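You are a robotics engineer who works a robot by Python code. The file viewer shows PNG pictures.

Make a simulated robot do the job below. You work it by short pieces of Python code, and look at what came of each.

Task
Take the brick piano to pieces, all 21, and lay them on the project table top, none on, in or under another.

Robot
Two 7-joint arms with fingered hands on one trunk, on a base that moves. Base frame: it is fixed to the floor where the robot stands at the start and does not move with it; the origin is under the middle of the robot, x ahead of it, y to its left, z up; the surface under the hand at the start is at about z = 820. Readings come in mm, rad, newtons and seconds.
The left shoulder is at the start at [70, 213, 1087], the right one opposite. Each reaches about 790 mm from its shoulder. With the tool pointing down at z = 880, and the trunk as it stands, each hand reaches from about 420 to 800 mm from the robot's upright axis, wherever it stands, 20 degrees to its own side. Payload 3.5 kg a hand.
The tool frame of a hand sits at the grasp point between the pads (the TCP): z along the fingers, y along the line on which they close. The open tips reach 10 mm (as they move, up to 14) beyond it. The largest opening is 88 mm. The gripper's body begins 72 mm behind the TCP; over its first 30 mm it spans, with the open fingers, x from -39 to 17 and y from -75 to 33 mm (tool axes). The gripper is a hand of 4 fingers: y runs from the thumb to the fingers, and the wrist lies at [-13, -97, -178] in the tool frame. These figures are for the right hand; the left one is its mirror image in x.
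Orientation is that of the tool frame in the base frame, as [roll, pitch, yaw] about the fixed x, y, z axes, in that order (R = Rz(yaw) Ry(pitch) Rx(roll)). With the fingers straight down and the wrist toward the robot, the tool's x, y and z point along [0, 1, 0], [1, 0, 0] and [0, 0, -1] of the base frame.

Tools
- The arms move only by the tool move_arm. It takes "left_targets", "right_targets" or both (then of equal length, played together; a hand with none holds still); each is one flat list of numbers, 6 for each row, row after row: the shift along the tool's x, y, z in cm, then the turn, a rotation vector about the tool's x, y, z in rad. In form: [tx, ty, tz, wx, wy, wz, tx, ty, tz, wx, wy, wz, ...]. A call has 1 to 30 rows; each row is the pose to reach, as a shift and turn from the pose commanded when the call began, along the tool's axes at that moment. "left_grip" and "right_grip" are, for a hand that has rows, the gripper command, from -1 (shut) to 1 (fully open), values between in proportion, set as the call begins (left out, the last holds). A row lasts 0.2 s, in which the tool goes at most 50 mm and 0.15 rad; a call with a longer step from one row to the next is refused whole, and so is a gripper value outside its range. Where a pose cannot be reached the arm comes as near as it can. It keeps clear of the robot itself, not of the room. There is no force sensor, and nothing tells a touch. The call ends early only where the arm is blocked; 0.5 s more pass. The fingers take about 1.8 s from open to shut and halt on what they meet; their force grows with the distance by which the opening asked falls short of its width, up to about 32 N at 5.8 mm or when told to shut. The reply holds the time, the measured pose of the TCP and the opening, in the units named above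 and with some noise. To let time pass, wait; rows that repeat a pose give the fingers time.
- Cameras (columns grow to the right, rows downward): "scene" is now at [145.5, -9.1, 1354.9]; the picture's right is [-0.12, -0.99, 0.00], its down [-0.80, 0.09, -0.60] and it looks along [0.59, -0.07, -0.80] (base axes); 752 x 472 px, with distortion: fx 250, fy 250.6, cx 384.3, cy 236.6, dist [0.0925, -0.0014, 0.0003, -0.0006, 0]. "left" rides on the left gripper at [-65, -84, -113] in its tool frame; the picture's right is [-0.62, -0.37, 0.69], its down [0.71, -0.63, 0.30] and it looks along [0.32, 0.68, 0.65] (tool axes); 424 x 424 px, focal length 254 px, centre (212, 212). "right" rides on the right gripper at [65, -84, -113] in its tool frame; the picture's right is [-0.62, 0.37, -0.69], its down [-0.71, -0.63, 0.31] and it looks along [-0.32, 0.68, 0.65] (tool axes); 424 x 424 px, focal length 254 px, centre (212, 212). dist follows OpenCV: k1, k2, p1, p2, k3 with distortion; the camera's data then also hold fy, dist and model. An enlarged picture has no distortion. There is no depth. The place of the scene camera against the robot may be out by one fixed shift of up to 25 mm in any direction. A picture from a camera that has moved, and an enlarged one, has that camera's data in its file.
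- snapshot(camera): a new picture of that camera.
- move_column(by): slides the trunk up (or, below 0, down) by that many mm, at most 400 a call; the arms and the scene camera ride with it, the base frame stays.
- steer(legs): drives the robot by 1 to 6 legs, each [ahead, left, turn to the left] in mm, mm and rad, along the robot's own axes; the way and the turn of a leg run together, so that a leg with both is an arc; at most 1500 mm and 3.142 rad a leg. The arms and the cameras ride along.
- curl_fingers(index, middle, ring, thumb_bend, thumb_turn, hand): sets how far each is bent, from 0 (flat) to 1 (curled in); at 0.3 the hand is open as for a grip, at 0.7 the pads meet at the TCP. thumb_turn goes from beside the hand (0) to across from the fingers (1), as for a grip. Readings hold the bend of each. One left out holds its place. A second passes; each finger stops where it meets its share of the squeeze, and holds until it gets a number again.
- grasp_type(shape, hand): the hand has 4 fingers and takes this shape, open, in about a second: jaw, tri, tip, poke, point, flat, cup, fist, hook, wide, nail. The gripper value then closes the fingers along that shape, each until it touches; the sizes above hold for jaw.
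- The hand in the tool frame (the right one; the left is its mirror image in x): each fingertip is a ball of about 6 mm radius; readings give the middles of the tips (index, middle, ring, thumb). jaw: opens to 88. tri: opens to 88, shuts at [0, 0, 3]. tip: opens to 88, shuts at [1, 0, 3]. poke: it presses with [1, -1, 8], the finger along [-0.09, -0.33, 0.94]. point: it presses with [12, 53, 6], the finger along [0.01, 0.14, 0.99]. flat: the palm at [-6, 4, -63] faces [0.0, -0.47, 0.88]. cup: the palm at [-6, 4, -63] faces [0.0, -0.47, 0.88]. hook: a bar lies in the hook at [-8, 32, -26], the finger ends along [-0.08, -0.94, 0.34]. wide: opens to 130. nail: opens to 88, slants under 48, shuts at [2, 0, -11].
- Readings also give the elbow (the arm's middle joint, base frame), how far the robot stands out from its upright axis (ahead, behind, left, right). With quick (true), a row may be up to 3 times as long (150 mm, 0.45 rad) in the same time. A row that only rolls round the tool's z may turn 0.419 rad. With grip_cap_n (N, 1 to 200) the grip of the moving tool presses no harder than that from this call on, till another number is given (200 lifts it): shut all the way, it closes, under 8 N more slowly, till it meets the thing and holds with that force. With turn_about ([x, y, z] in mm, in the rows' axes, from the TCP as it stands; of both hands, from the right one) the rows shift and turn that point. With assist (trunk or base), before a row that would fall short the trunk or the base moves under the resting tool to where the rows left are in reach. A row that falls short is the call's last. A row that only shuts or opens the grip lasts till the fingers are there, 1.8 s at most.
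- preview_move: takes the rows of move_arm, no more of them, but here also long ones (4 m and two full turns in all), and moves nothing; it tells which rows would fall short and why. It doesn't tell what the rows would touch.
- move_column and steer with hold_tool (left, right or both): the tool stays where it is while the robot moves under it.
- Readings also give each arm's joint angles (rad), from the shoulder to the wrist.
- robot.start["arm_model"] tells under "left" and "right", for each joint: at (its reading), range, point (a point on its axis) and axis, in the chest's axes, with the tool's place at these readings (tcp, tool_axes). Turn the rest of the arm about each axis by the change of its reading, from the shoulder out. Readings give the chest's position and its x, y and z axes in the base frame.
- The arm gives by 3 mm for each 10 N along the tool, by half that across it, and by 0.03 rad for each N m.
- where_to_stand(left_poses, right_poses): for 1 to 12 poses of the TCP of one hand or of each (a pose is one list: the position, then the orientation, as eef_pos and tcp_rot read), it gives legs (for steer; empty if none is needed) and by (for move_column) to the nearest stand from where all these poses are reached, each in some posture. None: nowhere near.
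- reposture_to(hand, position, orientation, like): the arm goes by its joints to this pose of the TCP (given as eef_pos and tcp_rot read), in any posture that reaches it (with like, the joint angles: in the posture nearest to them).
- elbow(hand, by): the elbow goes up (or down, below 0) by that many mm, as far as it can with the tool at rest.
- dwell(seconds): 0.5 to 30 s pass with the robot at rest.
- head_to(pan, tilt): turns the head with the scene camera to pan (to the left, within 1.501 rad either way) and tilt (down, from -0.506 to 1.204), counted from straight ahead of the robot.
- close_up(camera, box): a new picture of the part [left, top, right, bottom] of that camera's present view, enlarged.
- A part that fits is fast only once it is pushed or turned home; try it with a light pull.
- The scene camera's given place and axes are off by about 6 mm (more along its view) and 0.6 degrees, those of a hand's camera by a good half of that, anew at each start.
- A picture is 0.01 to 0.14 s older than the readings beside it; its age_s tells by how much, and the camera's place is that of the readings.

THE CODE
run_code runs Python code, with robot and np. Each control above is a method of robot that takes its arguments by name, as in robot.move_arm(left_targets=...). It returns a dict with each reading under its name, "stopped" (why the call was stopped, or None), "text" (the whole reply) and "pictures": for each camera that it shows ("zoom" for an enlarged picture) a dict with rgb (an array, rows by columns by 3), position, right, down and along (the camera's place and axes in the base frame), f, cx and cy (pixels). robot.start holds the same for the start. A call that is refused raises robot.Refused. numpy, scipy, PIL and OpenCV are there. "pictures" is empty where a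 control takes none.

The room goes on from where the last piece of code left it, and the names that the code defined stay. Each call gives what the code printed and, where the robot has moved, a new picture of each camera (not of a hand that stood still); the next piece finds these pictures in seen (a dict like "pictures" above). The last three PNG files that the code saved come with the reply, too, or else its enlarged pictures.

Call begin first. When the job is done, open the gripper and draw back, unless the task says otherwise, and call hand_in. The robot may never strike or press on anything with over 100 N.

Request:
begin()

```text
The code runs in /workdir/runs/start0.
time_s: 0.0
left_eef_pos: [413.1, 398.8, 1224.1]
left_tcp_rot: [-3.141, 0.003, 1.571]
left_opening: 87.7
left_shape: jaw
left_bend: [0.3, 0.3, 0.3, 0.3, 0.97]
left_fingertips: [[-5.4, 48.4, 2.6], [9.1, 49.9, 3.6], [23.1, 50.2, -0.6], [0.0, -49.9, 0.7]]
left_joint angles: [2.965, -0.045, -1.108, 1.491, -1.222, -0.777, 0.166]
left_elbow: [135.1, 224.2, 1373.1]
right_eef_pos: [563.5, 19.0, 1069.0]
right_tcp_rot: [-3.141, 0.002, 1.571]
right_opening: 87.6
right_shape: jaw
right_bend: [0.3, 0.3, 0.3, 0.3, 0.97]
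right_fingertips: [[5.0, 49.2, 2.6], [-8.7, 50.3, 3.9], [-23.2, 50.1, 0.5], [-0.2, -50.3, 1.4]]
right_joint angles: [2.475, -0.073, 0.958, 1.333, 1.005, -0.391, -0.131]
right_elbow: [264.9, -168.6, 1308.6]
trunk travel left (down, up): [-650.0, 190.0]
robot x, y, heading: [-1.1, -1.9, -0.001]
stands out: [626.0, 265.0, 463.0, 273.0]
chest position: [1.8, 1.7, 1087.3]
chest axes: [[1.0, 0.0, -0.0026], [0.0, 1.0, -0.0012], [0.0026, 0.0012, 1.0]]
head pan, tilt: [-0.115, 0.927]
at 0 s; pictures: scene, right, left
```

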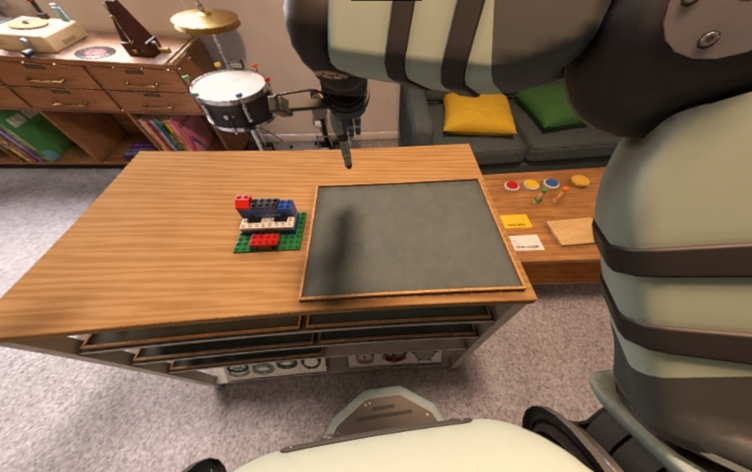

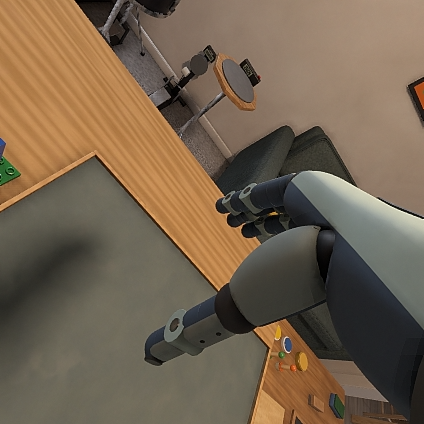

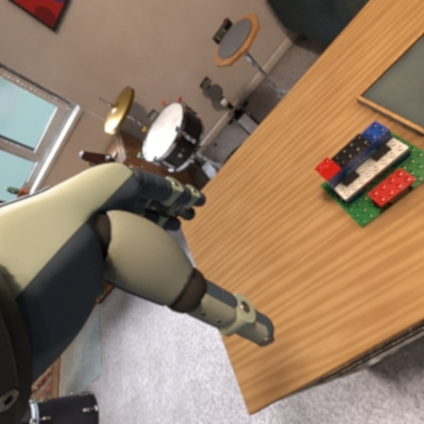

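```python
import json
print(robot.start.keys())
print({k:v for k,v in robot.start.items() if k not in('pictures','text')})
r=robot.close_up(camera='scene',box=[220,180,320,265])
z=r['pictures']['zoom']
print({k:v for k,v in z.items() if k!='rgb'}, z['rgb'].shape)
r=robot.close_up(camera='left',box=[310,110,424,235])
z=r['pictures']['zoom']
print({k:v for k,v in z.items() if k!='rgb'}, z['rgb'].shape)
```

```text
dict_keys(['stopped', 'text', 'time_s', 'left_eef_pos', 'left_tcp_rot', 'left_opening', 'left_shape', 'left_bend', 'left_fingertips', 'left_joint angles', 'left_elbow', 'right_eef_pos', 'right_tcp_rot', 'right_opening', 'right_shape', 'right_bend', 'right_fingertips', 'right_joint angles', 'right_elbow', 'trunk travel left (down, up)', 'robot x, y, heading', 'stands out', 'chest position', 'chest axes', 'head pan, tilt', 'pictures', 'arm_model'])
{'stopped': None, 'time_s': 0.0, 'left_eef_pos': [413.1, 398.8, 1224.1], 'left_tcp_rot': [-3.141, 0.003, 1.571], 'left_opening': 87.7, 'left_shape': 'jaw', 'left_bend': [0.3, 0.3, 0.3, 0.3, 0.97], 'left_fingertips': [[-5.4, 48.4, 2.6], [9.1, 49.9, 3.6], [23.1, 50.2, -0.6], [0.0, -49.9, 0.7]], 'left_joint angles': [2.965, -0.045, -1.108, 1.491, -1.222, -0.777, 0.166], 'left_elbow': [135.1, 224.2, 1373.1], 'right_eef_pos': [563.5, 19.0, 1069.0], 'right_tcp_rot': [-3.141, 0.002, 1.571], 'right_opening': 87.6, 'right_shape': 'jaw', 'right_bend': [0.3, 0.3, 0.3, 0.3, 0.97], 'right_fingertips': [[5.0, 49.2, 2.6], [-8.7, 50.3, 3.9], [-23.2, 50.1, 0.5], [-0.2, -50.3, 1.4]], 'right_joint angles': [2.475, -0.073, 0.958, 1.333, 1.005, -0.391, -0.131], 'right_elbow': [264.9, -168.6, 1308.6], 'trunk travel left (down, up)': [-650.0, 190.0], 'robot x, y, heading': [-1.1, -1.9, -0.001], 'stands out': [626.0, 265.0, 463.0, 273.0], 'chest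 position': [1.8, 1.7, 1087.3], 'chest axes': [[1.0, 0.0, -0.0026], [0.0, 1.0, -0.0012], [0.0026, 0.0012, 1.0]], 'head pan, tilt': [-0.115, 0.927], 'arm_model': {'left': {'at': [2.96462, -0.04573, -1.10794, 1.48981, -1.22156, -0.77597, 0.16581], 'range': [[-1.15192, 2.96706], [-0.40143, 2.56563], [-2.56563, 2.56563], [0.03491, 2.51327], [-1.46608, 1.46608], [-2.00713, 2.00713], [-3.00197, 3.00197]], 'point': [[67.2, 144.1, 0.5], [67.2, 211.6, 0.6], [82.5, 207.5, 87.7], [131.2, 223.6, 289.8], [237.0, 416.8, 327.9], [308.0, 408.4, 317.1], [341.3, 408.5, 273.3]], 'axis': [[0.0, -1.0, -0.0012], [-0.9848, -0.0002, 0.1735], [-0.1733, 0.0469, -0.9838], [-0.8777, 0.4459, 0.1758], [0.1365, -0.1191, 0.9834], [-0.1314, -0.9861, -0.1012], [-0.6052, -0.001, 0.7961]], 'slides': [False, False, False, False, False, False, False], 'tcp': [405.6, 396.0, 139.7], 'tool_axes': [[0.0001, 1.0, 0.0013], [1.0, -0.0001, 0.0043], [0.0043, 0.0013, -1.0]]}, 'right': {'at': [2.47523, -0.07365, 0.95888, 1.33326, 1.00548, -0.3906, -0.13055], 'range': [[-1.15192, 2.96706], [-0.40143, 2.56563], [-2.56563, 2.56563], [0.03491, 2.51327], [-1.46608, 1.46608], [-2.00713, 2.00713], [-3.00197, 3.00197]], 'point': [[67.2, -146.7, 0.2], [67.2, -214.2, 0.1], [121.5, -207.7, 69.6], [260.5, -169.1, 220.3], [396.4, 7.1, 199.9], [458.6, 3.6, 163.2], [491.9, 3.7, 119.4]], 'axis': [[0.0, -1.0, -0.0012], [0.7877, 0.0007, -0.6161], [0.6144, 0.0727, 0.7856], [-0.6709, 0.5722, 0.4716], [-0.4995, 0.1214, -0.8578], [-0.1035, -0.9914, -0.0801], [0.6052, 0.0011, -0.7961]], 'slides': [False, False, False, False, False, False, False], 'tcp': [556.2, 16.5, -14.2], 'tool_axes': [[-0.0001, 1.0, 0.0013], [1.0, 0.0001, 0.0042], [0.0042, 0.0013, -1.0]]}}}
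{'position': array([ 145.5,   -9.1, 1354.9]), 'right': array([-0.1155, -0.9933,  0.0015]), 'down': array([-0.7962,  0.0917, -0.598 ]), 'along': array([ 0.5939, -0.0702, -0.8015]), 'f': 1403.5, 'cx': 998.7, 'cy': 313.6, 'age_s': 0.018} (472, 752, 3)
{'position': array([ 327.7,  332.7, 1334.1]), 'right': array([-0.3686, -0.6208, -0.6919]), 'down': array([-0.6306,  0.7138, -0.3046]), 'along': array([ 0.683 ,  0.324 , -0.6546]), 'f': 861.9, 'cx': -295.1, 'cy': 346.0, 'age_s': 0.046} (424, 424, 3)
at 0 s; pictures: 002_zoom.png, 003_zoom.png
```

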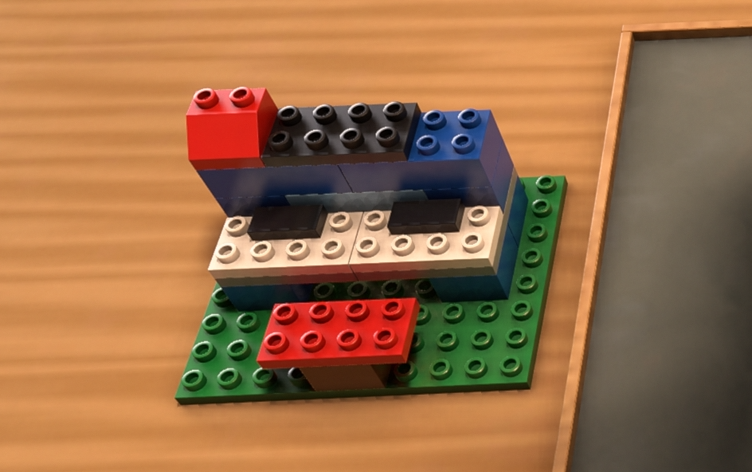

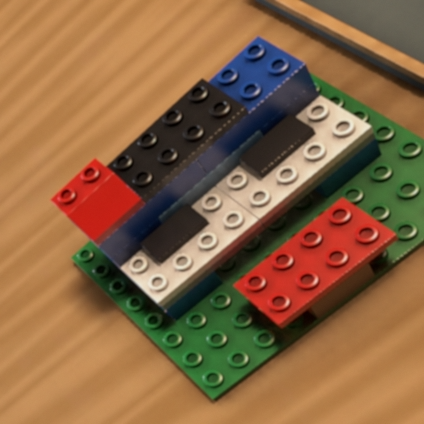

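```python
from scipy.spatial.transform import Rotation as Rot
from PIL import Image, ImageDraw
import cv2
np.set_printoptions(precision=2,suppress=True,linewidth=160)
def ray(p,u,v):
    if 'dist' in p and p.get('dist') is not None:
        K=np.array([[p['f'],0,p['cx']],[0,p.get('fy',p['f']),p['cy']],[0,0,1.]])
        x,y=cv2.undistortPoints(np.array([[[u,v]]],float),K,np.array(p['dist'],float))[0,0]
    else:
        x=(u-p['cx'])/p['f']; y=(v-p['cy'])/p['f']
    d=np.array(p['along'])+x*np.array(p['right'])+y*np.array(p['down'])
    return np.array(p['position'],float),d/np.linalg.norm(d)
def onz(p,u,v,z):
    o,d=ray(p,u,v); return o+d*(z-o[2])/d[2]
def proj(p,P):
    q=np.array(P,float)-np.array(p['position'])
    x=q@np.array(p['right']);y=q@np.array(p['down']);z=q@np.array(p['along'])
    x=x/z;y=y/z
    if 'dist' in p and p.get('dist') is not None:
        k1,k2,p1,p2,k3=p['dist'];r2=x*x+y*y;s=1+k1*r2+k2*r2*r2+k3*r2**3
        x,y=x*s+2*p1*x*y+p2*(r2+2*x*x),y*s+p1*(r2+2*y*y)+2*p2*x*y
    return np.stack([p['cx']+p['f']*x,p['cy']+p.get('fy',p['f'])*y],-1)
def tri(obs):
    A=np.zeros((3,3));b=np.zeros(3)
    for p,u,v in obs:
        o,d=ray(p,u,v);M=np.eye(3)-np.outer(d,d);A+=M;b+=M@o
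    X=np.linalg.solve(A,b)
    return X,[np.linalg.norm(np.cross(X-ray(p,u,v)[0],ray(p,u,v)[1])) for p,u,v in obs]
zs=robot.close_up(camera='scene',box=[220,180,320,265])['pictures']['zoom']
zl=z
print(tri([(zs,177,400),(zl,215,397)]))
print(tri([(zs,193,377),(zl,213,378)]))
print(tri([(zs,205,96),(zl,67,194)]))
print(tri([(zs,468,116),(zl,255,49)]))
print(tri([(zs,479,214),(zl,326,110)]))
print(tri([(zs,276,340),(zl,280,302)]))
for uv in [(177,400),(529,386),(566,177)]: print(onz(zs,*uv,826))
S=robot.start['pictures']['scene']
print({k:v for k,v in S.items() if k!='rgb'})
for uv in [(139,151),(470,144),(536,299),(0,331),(318,182),(481,177),(527,291),(299,299)]: print(uv,onz(S,*uv,820))
```

```text
(array([540.76, 329.99, 806.4 ]), [np.float64(4.752339902854869), np.float64(4.752339902854732)])
(array([548.42, 322.6 , 811.46]), [np.float64(5.638399644529385), np.float64(5.638399644529625)])
(array([647.03, 300.13, 895.21]), [np.float64(4.045146747027584), np.float64(4.045146747027708)])
(array([636.52, 184.86, 879.97]), [np.float64(3.704818963807248), np.float64(3.7048189638071523)])
(array([600.21, 185.5 , 849.68]), [np.float64(5.117627495307375), np.float64(5.117627495307366)])
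(array([544.15, 273.05, 839.03]), [np.float64(5.5280907340909415), np.float64(5.5280907340908145)])
[531.53 316.73 826.  ]
[521.12 160.43 826.  ]
[648.26 152.4  826.  ]
{'position': array([ 145.5,   -9.1, 1354.9]), 'right': array([-0.12, -0.99,  0.  ]), 'down': array([-0.8 ,  0.09, -0.6 ]), 'along': array([ 0.59, -0.07, -0.8 ]), 'f': 250.0, 'cx': 384.3, 'cy': 236.6, 'fy': 250.6, 'dist': array([ 0.09, -0.  ,  0.  , -0.  ,  0.  ]), 'model': 'radial', 'age_s': 0.018}
(139, 151) [972.02 686.59 820.  ]
(470, 144) [ 916.8  -408.64  820.  ]
(536, 299) [ 335.29 -366.01  820.  ]
(0, 331) [408.25 670.95 820.  ]
(318, 182) [778.05 126.47 820.  ]
(481, 177) [ 741.03 -388.74  820.  ]
(527, 291) [ 354.82 -355.91  820.  ]
(299, 299) [392.32 151.96 820.  ]
at 0 s; pictures: 004_zoom.png
```

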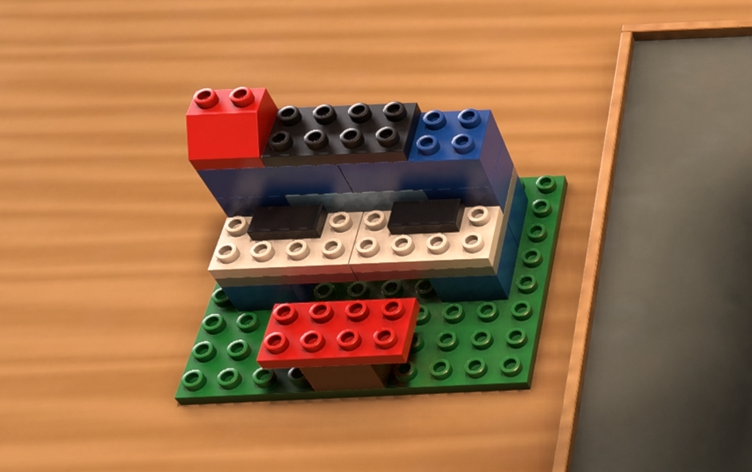

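```python
r=robot.steer(legs=[[0,240,-0.066]])
print(r['text'])
r=robot.head_to(pan=0,tilt=0.9)
print(r['text'])
```

```text
time_s: 2.4
left_eef_pos: [444.7, 613.8, 1222.8]
left_tcp_rot: [-3.141, 0.003, 1.506]
left_opening: 87.7
left_shape: jaw
left_bend: [0.3, 0.3, 0.3, 0.3, 0.97]
left_fingertips: [[-5.4, 48.4, 2.6], [9.1, 49.9, 3.6], [23.1, 50.2, -0.6], [0.0, -49.9, 0.7]]
left_joint angles: [2.965, -0.044, -1.108, 1.487, -1.222, -0.778, 0.168]
left_elbow: [158.3, 455.6, 1372.8]
right_eef_pos: [570.7, 224.8, 1069.3]
right_tcp_rot: [-3.139, 0.003, 1.506]
right_opening: 87.6
right_shape: jaw
right_bend: [0.3, 0.3, 0.3, 0.3, 0.97]
right_fingertips: [[5.0, 49.2, 2.6], [-8.7, 50.3, 3.9], [-23.2, 50.1, 0.5], [-0.2, -50.3, 1.4]]
right_joint angles: [2.475, -0.077, 0.958, 1.33, 1.005, -0.393, -0.131]
right_elbow: [260.9, 56.3, 1303.4]
trunk travel left (down, up): [-650.0, 190.0]
robot x, y, heading: [7.9, 243.6, -0.065]
stands out: [626.0, 265.0, 465.0, 271.0]
chest position: [9.6, 243.1, 1086.3]
chest axes: [[0.9978, -0.0657, -0.0027], [0.0657, 0.9978, -0.0024], [0.0028, 0.0022, 1.0]]
head pan, tilt: [-0.115, 0.927]
time_s: 3.4
left_eef_pos: [445.7, 612.5, 1222.9]
left_tcp_rot: [-3.141, 0.002, 1.505]
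left_opening: 87.7
left_shape: jaw
left_bend: [0.3, 0.3, 0.3, 0.3, 0.97]
left_fingertips: [[-5.4, 48.4, 2.6], [9.1, 49.9, 3.6], [23.1, 50.2, -0.6], [0.0, -49.9, 0.7]]
left_joint angles: [2.965, -0.045, -1.107, 1.489, -1.222, -0.778, 0.168]
left_elbow: [158.3, 455.6, 1372.8]
right_eef_pos: [569.2, 224.1, 1068.0]
right_tcp_rot: [-3.139, 0.001, 1.504]
right_opening: 87.6
right_shape: jaw
right_bend: [0.3, 0.3, 0.3, 0.3, 0.97]
right_fingertips: [[5.0, 49.2, 2.6], [-8.7, 50.3, 3.9], [-23.2, 50.1, 0.5], [-0.2, -50.3, 1.4]]
right_joint angles: [2.475, -0.077, 0.958, 1.33, 1.005, -0.393, -0.131]
right_elbow: [260.9, 56.3, 1303.4]
trunk travel left (down, up): [-650.0, 190.0]
robot x, y, heading: [7.9, 243.6, -0.065]
stands out: [626.0, 265.0, 463.0, 272.0]
chest position: [10.6, 242.5, 1086.6]
chest axes: [[0.9978, -0.0658, -0.0026], [0.0658, 0.9978, -0.0012], [0.0027, 0.001, 1.0]]
head pan, tilt: [-0.002, 0.901]
at 3 s; pictures: scene, right, left
```

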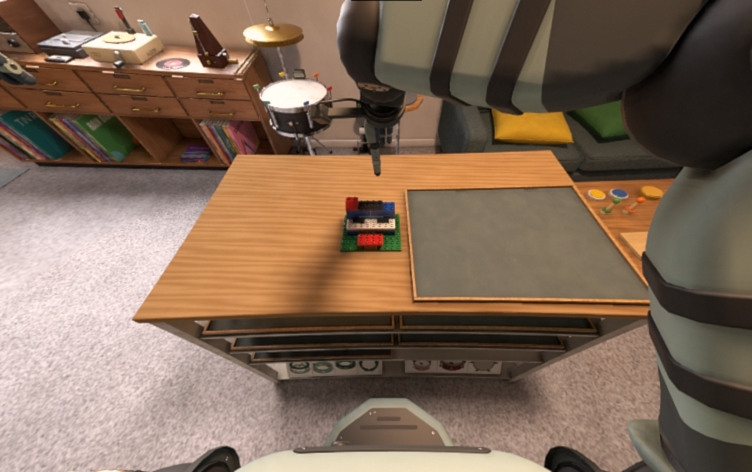

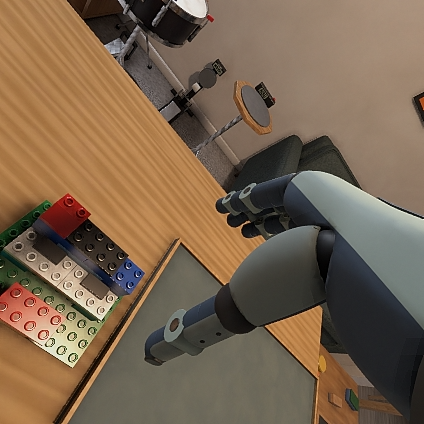

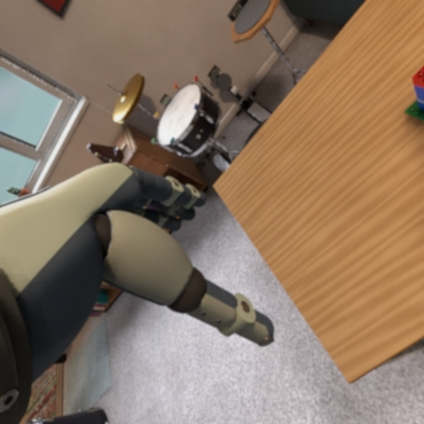

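```python
import time
last=r
def RR(rpy): return Rot.from_euler('xyz',rpy).as_matrix()
def meas(h,r=None):
    r=r or last
    return np.array(r[h+'_eef_pos'],float),RR(r[h+'_tcp_rot'])
cmd={h:meas(h) for h in('left','right')}
def sync(h=None):
    for k in ([h] if h else ['left','right']): cmd[k]=meas(k)
TH=-0.066
def Rz(a): return Rot.from_euler('z',a).as_matrix()
def Rx(a): return Rot.from_euler('x',a).as_matrix()
def Ry(a): return Rot.from_euler('y',a).as_matrix()
RW=Rz(TH); OW=np.array([590.,235.,820.])
def W(x,y=None,z=None):
    v=np.array(x if y is None else [x,y,z],float); return OW+v@RW.T
def toW(P): return (np.array(P,float)-OW)@RW
D0=np.array([[0,1,0],[1,0,0],[0,0,-1.]]).T
def ori(yaw=0,tx=0,ty=0):
    # yaw in degrees about world up; tx,ty: tilts about the tool's own x, y (deg)
    return RW@Rz(np.radians(yaw))@D0@Rx(np.radians(tx))@Ry(np.radians(ty))
def interp(p0,R0,wps,step,rstep):
    out=[];p,R=p0,R0
    for (p1,R1) in wps:
        w=Rot.from_matrix(R.T@R1).as_rotvec()
        n=max(1,int(np.ceil(max(np.linalg.norm(p1-p)/step,np.linalg.norm(w)/rstep)-1e-9)))
        for i in range(1,n+1):
            out.append((p+(p1-p)*i/n,R@Rot.from_rotvec(w*i/n).as_matrix()))
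        p,R=p1,R1
    return out
def rows(h,poses):
    p0,R0=cmd[h];o=[]
    for p,R in poses: o+=list(R0.T@(p-p0)/10)+list(Rot.from_matrix(R0.T@R).as_rotvec())
    return [float(x) for x in o]
def rep(h):
    p,R=meas(h);pc,Rc=cmd[h]
    print(h,'at',toW(p),'err',(p-pc)@RW,'rot',np.degrees(Rot.from_matrix(R@Rc.T).as_rotvec()@RW),'open',last[h+'_opening'])
def mv(left=None,right=None,step=35,rstep=0.13,lg=None,rg=None,hold=0,quiet=False,**kw):
    global last
    P={}
    for h,w in(('left',left),('right',right)):
        if w is None: continue
        if isinstance(w,tuple): w=[w]
        P[h]=interp(*cmd[h],w,step,rstep)
    for h,g in(('left',lg),('right',rg)):
        if g is not None and h not in P: P[h]=[cmd[h]]
    n=max(len(v) for v in P.values())+hold
    for h in P: P[h]+= [P[h][-1]]*(n-len(P[h]))
    for i in range(0,n,30):
        a=dict(kw)
        for h in P: a[h+'_targets']=rows(h,P[h][i:i+30])
        if lg is not None:a['left_grip']=float(lg)
        if rg is not None:a['right_grip']=float(rg)
        last=robot.move_arm(**a)
        for h in P: cmd[h]=P[h][i:i+30][-1]
        if last['stopped']:
            print('STOPPED',last['stopped']);
            for h in P: rep(h)
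            for h in P: sync(h)
            return False
    if not quiet:
        for h in P: rep(h)
    return True
def prev(h,wps):
    if isinstance(wps,tuple): wps=[wps]
    r=robot.preview_move(**{h+'_targets':rows(h,wps)}); return r['text']
def zoomat(cam,P,half,name=None):
    p=robot.snapshot(camera=cam)['pictures'][cam]
    u,v=proj(p,P);H,Wd=p['rgb'].shape[:2]
    hx=half*Wd/H
    u=min(max(u,hx),Wd-hx);v=min(max(v,half),H-half)
    z=robot.close_up(camera=cam,box=[int(u-hx),int(v-half),int(u+hx),int(v+half)])['pictures']['zoom']
    if name: Image.fromarray(z['rgb']).save(name+'.png')
    return z
z1=zoomat('scene',W(0,0,30),40,'a')
z2=zoomat('right',W(0,0,40),85,'b')
print(prev('left',(W(-20,200,120),ori(-60))))
print(prev('left',(W(60,120,120),ori(-120))))
```

```text
every row is in reach
left fingertips at the last pose, as now bent (base frame): [[598.0, 389.0, 939.0], [611.0, 395.0, 938.0], [624.0, 401.0, 941.0], [559.0, 480.0, 940.0]]
left hand would fall short: row 1 (row 1: the arm would meet the robot's body; short by 103.0 mm and 0.506 rad; no clear posture reaches the last pose from here; it does with the base 100.0 mm ahead and 0.0 to the left; it does with the tool turned by [0.105, -0.506, 0.0] rad about the base axes; with assist the robot looks for a place from which the rows are in reach)
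left fingertips at the last pose, as now bent (base frame): [[624.0, 313.0, 939.0], [635.0, 304.0, 938.0], [647.0, 296.0, 941.0], [683.0, 392.0, 940.0]]
at 3 s; pictures: scene, a.png, b.png
```

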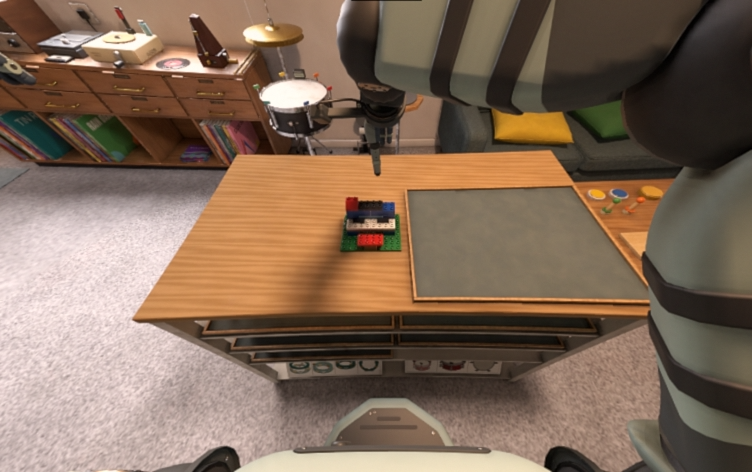

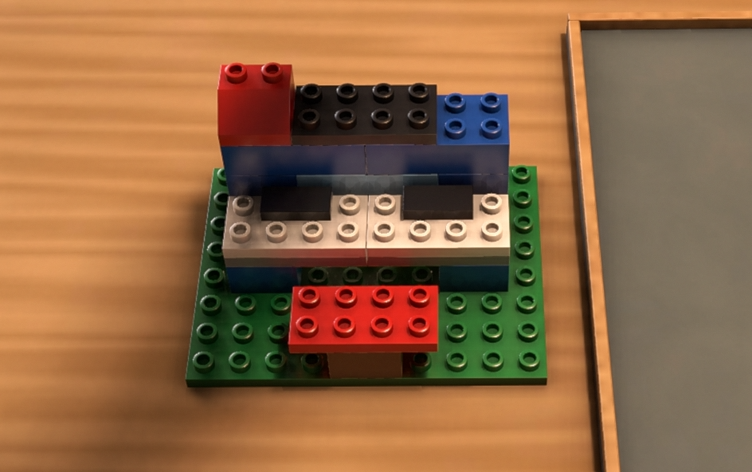

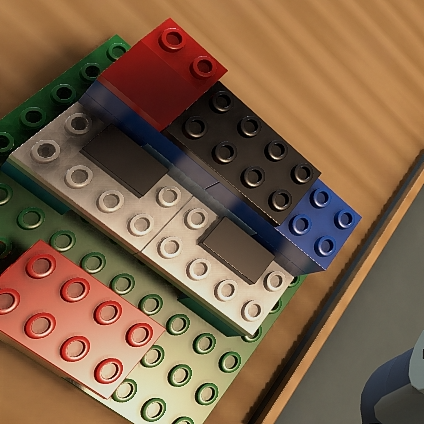

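```python
L=(W(-30,210,90),ori(-75,-20)); R=(W(-90,-190,90),ori(50,-20))
print(prev('left',L)); print(prev('right',R))
```

```text
every row is in reach
left fingertips at the last pose, as now bent (base frame): [[576.0, 399.0, 926.0], [590.0, 401.0, 925.0], [603.0, 405.0, 928.0], [562.0, 492.0, 893.0]]
every row is in reach
right fingertips at the last pose, as now bent (base frame): [[516.0, 87.0, 927.0], [527.0, 79.0, 926.0], [536.0, 68.0, 929.0], [455.0, 16.0, 894.0]]
at 3 s; pictures: scene
```

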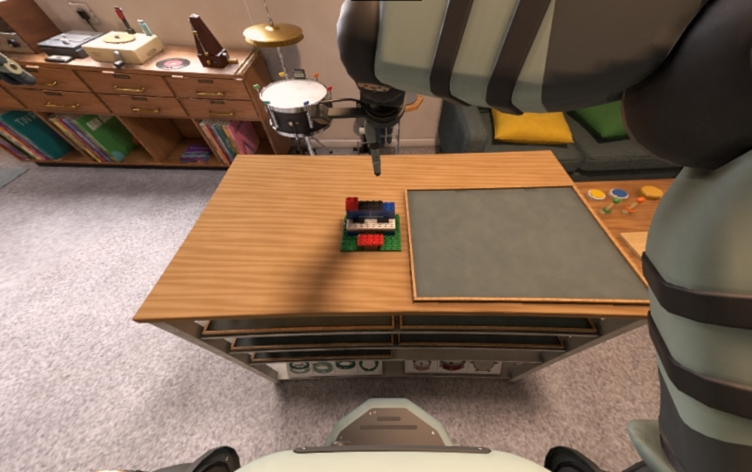

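```python
mv(left=[(W(-30,230,200),ori(-75,-20)),L],right=[(W(-90,-190,200),ori(50,-20)),R])
print(last['text'])
z3=zoomat('left',W(0,0,35),75,'a')
z4=zoomat('right',W(0,0,35),75,'b')
```

```text
left at [-31.57 210.78  92.8 ] err [-1.57  0.78  2.8 ] rot [-0.03  0.23 -0.1 ] open 87.7
right at [ -90.52 -192.19   91.  ] err [-0.52 -2.19  1.  ] rot [-0.04 -0.19  0.15] open 87.6
time_s: 7.5
left_eef_pos: [572.4, 447.4, 912.8]
left_tcp_rot: [2.793, 0.004, 0.194]
left_opening: 87.7
left_shape: jaw
left_bend: [0.3, 0.3, 0.3, 0.3, 0.97]
left_fingertips: [[-5.4, 48.4, 2.6], [9.1, 49.9, 3.6], [23.1, 50.2, -0.6], [0.0, -49.9, 0.7]]
left_joint angles: [2.087, 0.529, -0.133, 1.199, -1.204, -0.674, -0.948]
left_elbow: [332.2, 588.2, 1189.1]
right_eef_pos: [487.0, 49.2, 911.0]
right_tcp_rot: [2.791, 0.003, 2.38]
right_opening: 87.6
right_shape: jaw
right_bend: [0.3, 0.3, 0.3, 0.3, 0.97]
right_fingertips: [[5.0, 49.2, 2.6], [-8.7, 50.3, 3.9], [-23.2, 50.1, 0.5], [-0.2, -50.3, 1.4]]
right_joint angles: [2.267, 1.084, 0.646, 2.11, 0.171, -0.038, -1.459]
right_elbow: [178.0, -234.8, 1167.4]
left joints allow a turn about the tool's z of: [0.349, -5.76]
right joints allow a turn about the tool's z of: [4.712, -2.793]
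trunk travel left (down, up): [-650.0, 190.0]
robot x, y, heading: [7.9, 243.6, -0.065]
stands out: [593.0, 265.0, 502.0, 542.0]
chest position: [12.1, 241.1, 1086.4]
chest axes: [[0.9978, -0.0658, -0.0032], [0.0658, 0.9978, 0.0], [0.0032, -0.0002, 1.0]]
head pan, tilt: [-0.002, 0.901]
at 7 s; pictures: scene, right, left, a.png, b.png
```

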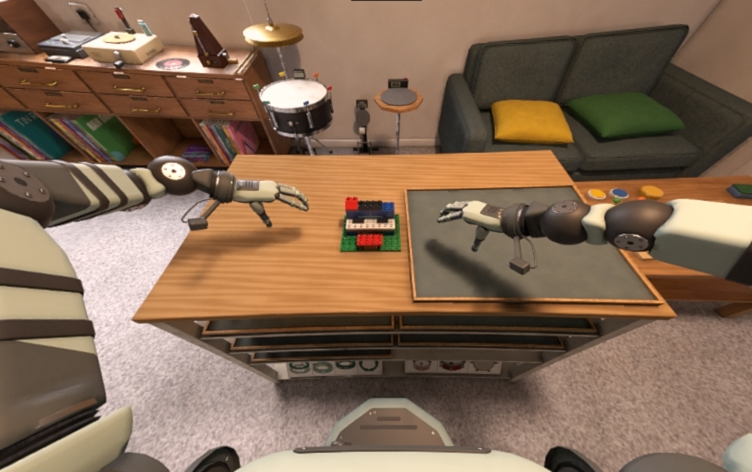

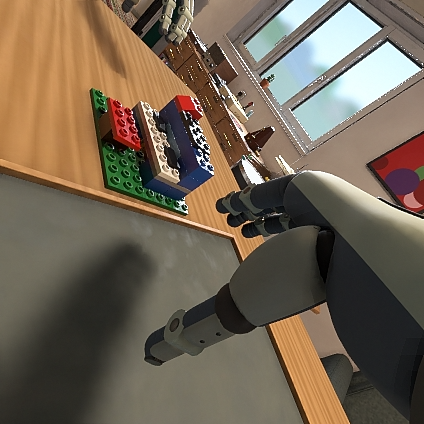

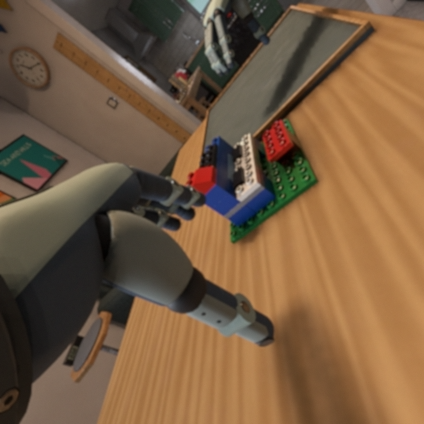

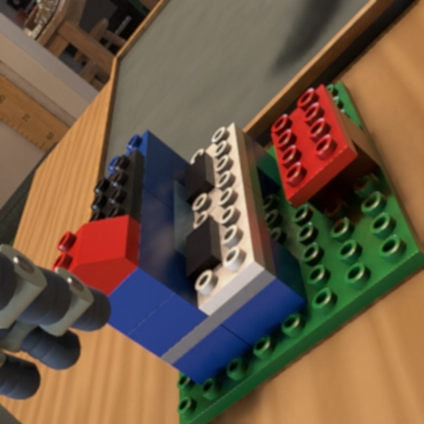

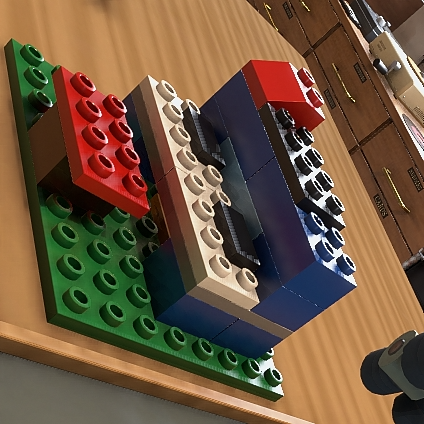

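```python
def upview(cam,P,halfmm,name=None,n=1,size=900,up=(0,0,1)):
    """upright virtual view centred on P, from n x n close-ups"""
    p=robot.snapshot(camera=cam)['pictures'][cam]
    o=np.array(p['position']);a=P-o;d=np.linalg.norm(a);a/=d
    rt=np.cross(a,up);rt/=np.linalg.norm(rt);dn=np.cross(a,rt)
    hw,hh=(halfmm if isinstance(halfmm,tuple) else (halfmm,halfmm*0.75))
    f=size/2/hw*d;Wd=size;H=int(size*hh/hw)
    V=dict(position=o,right=rt,down=dn,along=a,f=f,cx=Wd/2,cy=H/2)
    uu,vv=np.meshgrid(np.arange(Wd),np.arange(H))
    pts=o+d*(a+((uu-Wd/2)/f)[...,None]*rt+((vv-H/2)/f)[...,None]*dn)
    img=np.zeros((H,Wd,3),np.uint8);Hs,Ws=p['rgb'].shape[:2]
    for i in range(n):
        for j in range(n):
            sl=(slice(i*H//n,(i+1)*H//n),slice(j*Wd//n,(j+1)*Wd//n))
            q=pts[sl].reshape(-1,3);uv=proj(p,q[::37])
            lo=np.clip(uv.min(0)-2,0,[Ws-9,Hs-9]);hi=np.clip(uv.max(0)+2,lo+8,[Ws,Hs])
            z=robot.close_up(camera=cam,box=[int(lo[0]),int(lo[1]),int(hi[0]),int(hi[1])])['pictures']['zoom']
            m=proj(z,q).reshape(pts[sl].shape[:2]+(2,)).astype(np.float32)
            img[sl]=cv2.remap(z['rgb'],m[...,0],m[...,1],cv2.INTER_CUBIC)
    V['rgb']=img
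    if name: save(img,name)
    return V
def save(img,name,g=0.75):
    Image.fromarray((255*(img/255.)**g).astype(np.uint8)).save(name+'.png')
v1=upview('left',W(0,0,35),100,'a',2)
v2=upview('right',W(0,0,35),110,'b',2)
```

```text
at 7 s; pictures: a.png, b.png
```

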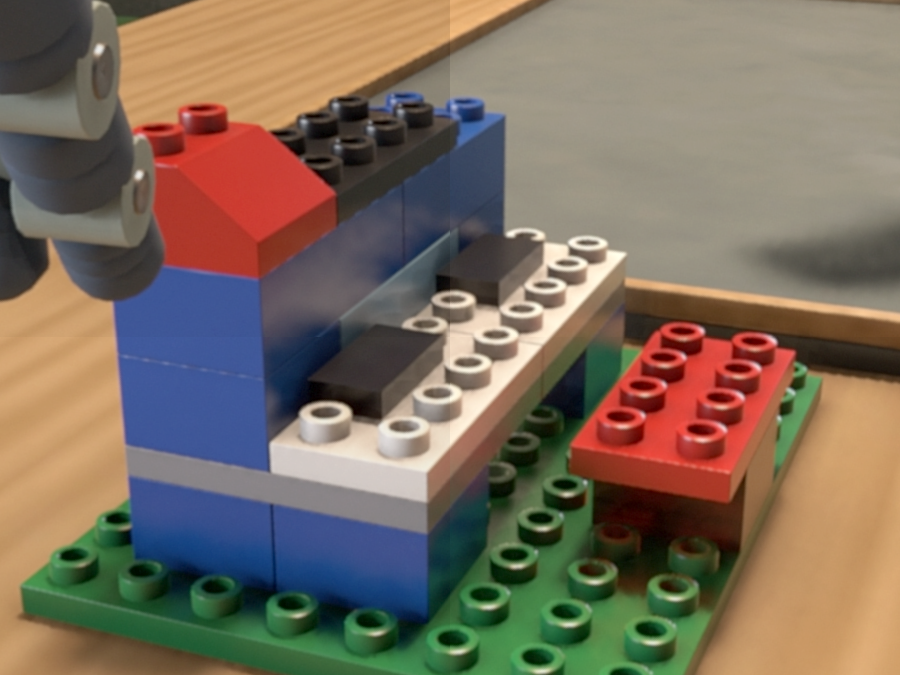

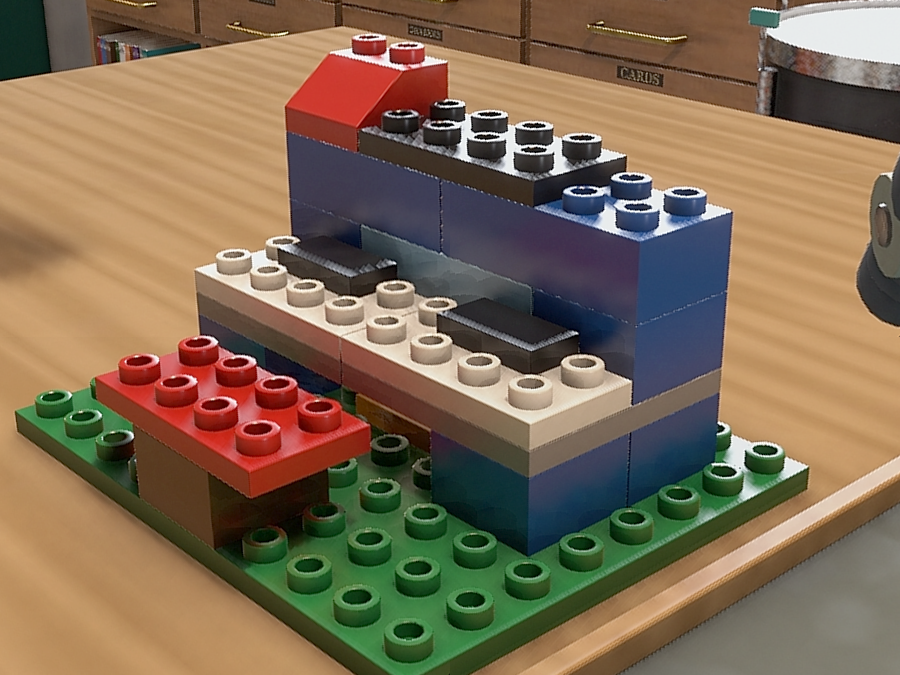

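```python
for i in range(4):
    p=robot.snapshot(camera='left'); print(p['pictures']['left']['position'],p['pictures']['left']['along']*100,p.get('left_eef_pos'))
mv(left=(W(-80,150,200),ori(-90,0)),right=(W(-80,-150,200),ori(90,0)))
last=robot.grasp_type(shape='nail',hand='left')
last=robot.grasp_type(shape='tip',hand='right')
for g in [1,0.5,0.2,0,-0.2,-0.4,-0.6,-0.8,-1,-0.2]:
    mv(lg=g,rg=g,quiet=True)
    print(g,'nail',last['left_opening'],last['left_fingertips'],last['left_bend'])
    print(g,'tip ',last['right_opening'],last['right_fingertips'],last['right_bend'])
v=upview('scene',W(-80,150,230),100,'a')
v=upview('scene',W(-80,-150,230),100,'b')
v=upview('left',meas('left')[0],45,'c')
```

```text
[486.  548.7 988. ] [ 48.41 -78.7  -38.25] None
[486.  548.7 988. ] [ 48.41 -78.7  -38.25] None
[486.  548.7 988. ] [ 48.41 -78.7  -38.25] None
[486.  548.7 988. ] [ 48.41 -78.7  -38.25] None
left at [-82.8  148.96 200.4 ] err [-2.8  -1.04  0.4 ] rot [0.03 0.23 0.17] open 87.7
right at [ -79.44 -152.07  201.2 ] err [ 0.56 -2.07  1.2 ] rot [ 0.03 -0.11  0.2 ] open 87.6
1 nail 86.2 [[-0.2, 47.7, 1.8], [7.2, -2.5, -39.9], [21.3, -5.6, -46.3], [0.0, -49.9, 0.7]] [0.31, 0.93, 0.95, 0.3, 0.97]
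1 tip  85.9 [[-0.1, 48.4, 1.7], [-8.2, -2.4, -39.6], [-20.7, -5.6, -45.8], [-0.2, -50.3, 1.4]] [0.31, 0.93, 0.95, 0.3, 0.97]
0.5 nail 60.3 [[-1.0, 24.2, -3.6], [7.1, -3.7, -43.1], [21.1, -5.9, -47.1], [-0.8, -25.6, -4.3]] [0.58, 0.95, 0.96, 0.42, 1.0]
0.5 tip  73.4 [[0.7, 37.1, 5.0], [-7.6, -3.3, -38.8], [-20.7, -5.6, -45.8], [-0.2, -39.9, 2.0]] [0.38, 0.93, 0.95, 0.4, 0.99]
0.2 nail 51.7 [[-1.0, 32.0, -8.3], [6.4, -2.7, -39.8], [20.8, -6.4, -45.9], [0.3, -33.2, -9.4]] [0.51, 0.93, 0.95, 0.38, 1.0]
0.2 tip  43.1 [[0.1, 28.5, 4.2], [-7.4, -3.1, -39.6], [-20.9, -5.9, -47.6], [0.2, -26.7, 2.2]] [0.49, 0.93, 0.95, 0.5, 1.0]
0 nail 42.9 [[0.0, 28.4, -10.6], [7.2, -3.0, -38.9], [20.8, -6.4, -45.9], [0.1, -27.7, -10.7]] [0.57, 0.93, 0.95, 0.38, 1.0]
0 tip  42.1 [[-0.3, 28.7, 3.6], [-6.9, -3.9, -40.1], [-20.3, -7.3, -46.3], [0.7, -27.8, 2.2]] [0.5, 0.93, 0.95, 0.53, 1.0]
-0.2 nail 35.4 [[-1.2, 23.7, -10.5], [7.4, -3.2, -40.2], [21.3, -5.8, -47.5], [-1.5, -24.3, -12.0]] [0.63, 0.93, 0.95, 0.42, 1.0]
-0.2 tip  34.0 [[-0.7, 23.1, 3.2], [-6.9, -3.9, -40.1], [-20.3, -7.3, -46.3], [-0.5, -24.0, 1.8]] [0.54, 0.93, 0.95, 0.55, 1.0]
-0.4 nail 26.0 [[-1.4, 18.2, -9.8], [7.4, -3.2, -40.2], [21.5, -5.9, -46.1], [-0.9, -19.6, -12.5]] [0.69, 0.93, 0.95, 0.5, 1.0]
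-0.4 tip  23.7 [[-0.6, 19.0, 4.0], [-6.9, -3.9, -40.1], [-20.3, -7.3, -46.3], [0.3, -20.5, 2.5]] [0.57, 0.93, 0.95, 0.59, 1.0]
-0.6 nail 17.1 [[-2.9, 13.8, -11.1], [5.8, -3.3, -38.8], [21.3, -6.1, -46.9], [-2.0, -13.5, -12.1]] [0.72, 0.93, 0.95, 0.5, 1.0]
-0.6 tip  13.9 [[0.3, 14.4, 3.8], [-6.9, -3.9, -40.1], [-20.3, -7.3, -46.3], [-0.3, -14.6, 3.3]] [0.62, 0.93, 0.95, 0.63, 1.0]
-0.8 nail 7.2 [[-2.9, 10.1, -11.6], [5.8, -3.3, -38.8], [21.3, -6.1, -46.9], [-2.2, -10.5, -11.2]] [0.74, 0.93, 0.95, 0.5, 1.0]
-0.8 tip  5.7 [[1.5, 8.6, 3.5], [-7.2, -3.6, -38.9], [-20.3, -7.3, -46.3], [0.0, -10.3, 1.0]] [0.66, 0.93, 0.95, 0.67, 1.0]
-1 nail 0.0 [[-3.8, 3.3, -10.9], [7.3, -2.7, -40.4], [20.9, -6.4, -47.9], [-1.8, -4.2, -11.8]] [0.76, 0.94, 0.96, 0.56, 1.0]
-1 tip  0.1 [[1.9, -1.0, 1.6], [-6.8, -2.7, -42.6], [-21.6, -5.8, -49.2], [-4.4, -1.8, 1.0]] [0.72, 0.95, 0.97, 0.71, 1.0]
-0.2 nail 35.2 [[-0.2, 22.9, -10.8], [6.6, -2.2, -40.4], [21.4, -6.3, -47.3], [-0.6, -23.6, -11.7]] [0.63, 0.93, 0.95, 0.43, 1.0]
-0.2 tip  34.9 [[0.3, 23.8, 3.4], [-6.7, -3.5, -39.9], [-20.3, -6.6, -46.3], [0.6, -24.0, 1.3]] [0.54, 0.93, 0.95, 0.55, 1.0]
at 23 s; pictures: scene, right, left, a.png, b.png, c.png
```

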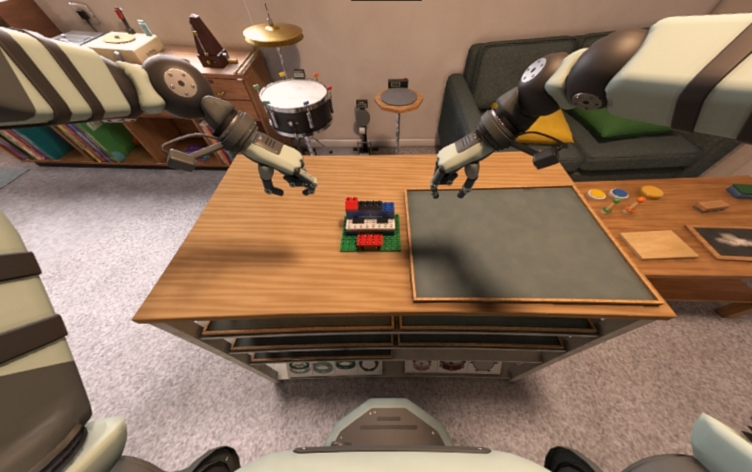

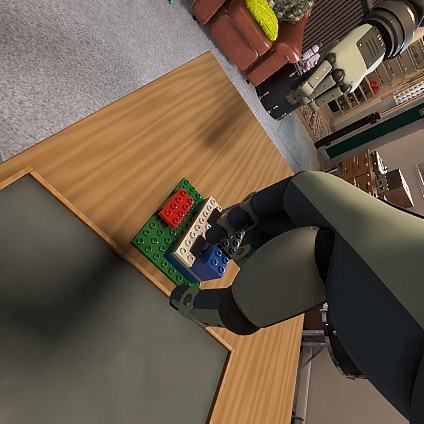

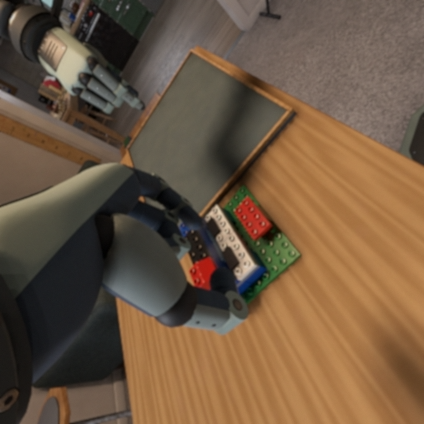

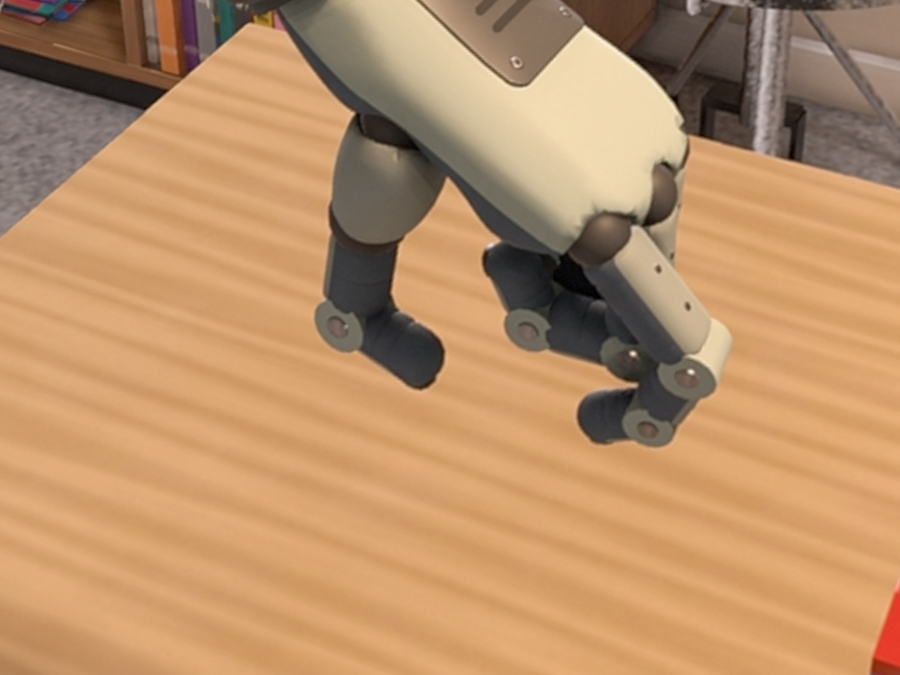

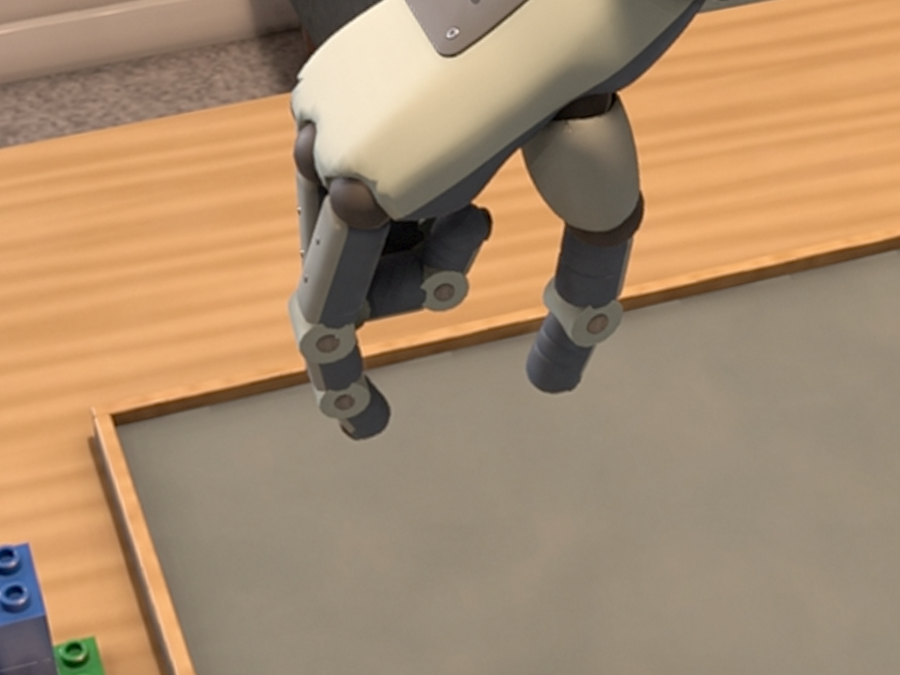

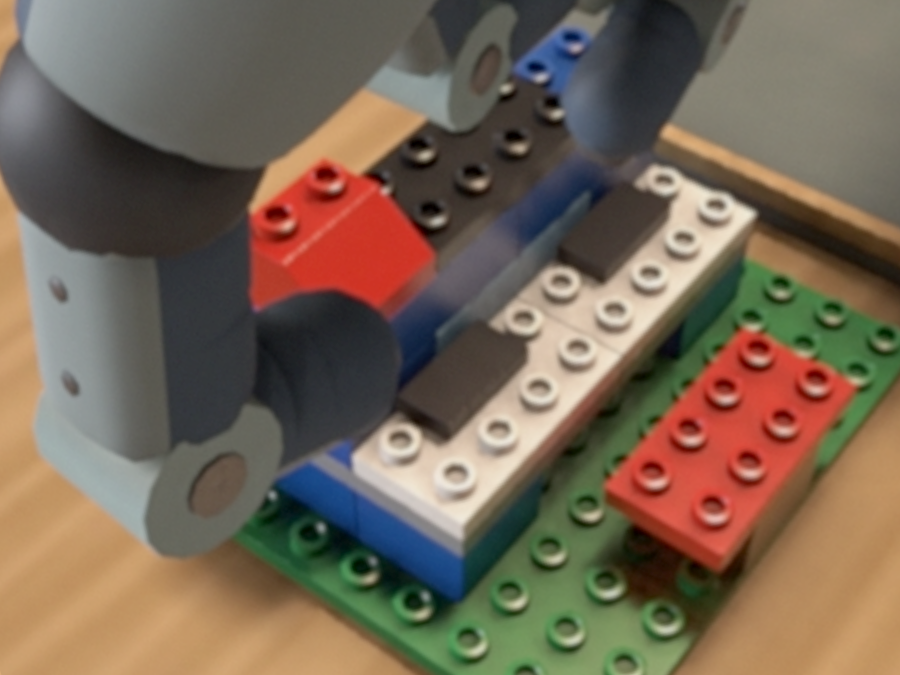

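```python
from scipy.optimize import least_squares
pk1=[((-16,64,38.4),(429,473)),((-16,-64,38.4),(626,253)),((-16,64,6.4),(428,619)),((48,64,6.4),(134,555)),((16,64,70.4),(260,277)),((16,-64,70.4),(504,114)),((64,80,6.4),(22,587)),((-64,32,32),(730,475)),((-32,32,32),(573,450)),((-64,-32,32),(795,351)),((-64,-80,6.4),(821,379))]
pk2=[((-16,-64,38.4),(529,424)),((-16,64,38.4),(195,270)),((-16,-64,6.4),(529,552)),((16,-64,70.4),(640,241)),((48,-64,70.4),(732,211)),((64,-80,6.4),(809,466)),((-64,80,6.4),(15,410)),((-64,-32,32),(249,470)),((-32,-32,32),(370,424)),((-64,32,32),(96,371)),((16,64,70.4),(287,133))]
pk3=[((-64,80,6.4),(187,379)),((-64,-80,6.4),(547,377)),((64,-80,6.4),(537,166)),((64,80,6.4),(212,168)),((48,-64,70.4),(508,95)),((16,-64,70.4),(509,143)),((-64,32,32),(289,343)),((-64,-32,32),(438,343)),((-32,32,32),(293,286)),((-32,-32,32),(438,285)),((-16,64,38.4),(222,249)),((-16,-64,38.4),(510,248))]
def pnp(V,pk):
    M=np.array([a for a,b in pk],float);U=np.array([b for a,b in pk],float)
    f=lambda x:(proj(V,W(M@Rot.from_rotvec(x[3:6]).as_matrix().T+x[:3]))-U).ravel()
    s=least_squares(f,np.zeros(6));return s.x,s.fun.reshape(-1,2)
for V,pk in((v1,pk1),(v2,pk2),(z1,pk3)):
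    x,e=pnp(V,pk);print(x[:3],np.degrees(x[3:]),np.abs(e).max(),e.std())
```

```text
[-7.45  5.03  0.45] [-0.17 -0.23  0.38] 5.387732409924752 2.7497899397058734
[-8.93 11.03  0.55] [-0.42 -0.05 -0.07] 3.6982933807842073 1.611188397128239
[ 7.27  3.91 -4.52] [-0.51  0.23  0.03] 1.8500746282490468 0.708004389628886
at 23 s; pictures: none, as the robot has not moved
```

```python
lev={6.4:(1,0),38.4:(3,1),32:(2,1),70.4:(2,3)}
def f(x):
    o=[]
    for i,(V,pk) in enumerate(((v1,pk1),(v2,pk2),(z1,pk3))):
        M=np.array([a for a,b in pk],float);U=np.array([b for a,b in pk],float)
        M[:,2]=[ (lev[z][0]-1)*x[18]+lev[z][1]*x[19]+6.4 for z in M[:,2]]
        y=x[6*i:6*i+6]
        o.append((proj(V,W(M@Rot.from_rotvec(y[3:6]).as_matrix().T+y[:3]))-U).ravel())
    return np.concatenate(o)
s=least_squares(f,np.r_[np.zeros(18),6.4,19.2]);print(s.x[18:],s.fun.std());print(s.x[:18].reshape(3,6)*[1,1,1,57.3,57.3,57.3]);print(s.fun.reshape(-1,2).T)
```

```text
[ 6.   19.35] 1.7700824639761685
[[-7.52  5.05  0.59 -0.14 -0.12  0.38]
 [-8.95 11.11  0.63 -0.45  0.1  -0.06]
 [ 7.25  3.93 -4.4  -0.48  0.34  0.03]]
[[ 0.09  0.09  1.75  0.32  2.57  2.54 -2.58  0.89 -4.89 -0.78  0.17 -0.1   0.02 -2.57 -0.99  1.24 -0.25  0.46  0.89  2.54 -0.72 -0.59 -1.71  0.5  -1.07  1.14
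  -0.27  0.76 -0.35  0.07  0.31  0.16  0.55 -0.06]
 [ 0.16  2.39  4.54  4.21  1.8   0.35 -4.79 -1.88 -4.72  0.47 -2.7  -0.48  0.8   2.96 -0.38 -0.35 -0.25 -1.65 -1.89 -1.47  3.58 -0.81 -0.25 -0.53 -0.12  0.1
  -0.98  1.48  0.67 -0.29 -0.36 -0.31  0.72 -0.19]]
at 23 s; pictures: none, as the robot has not moved
```

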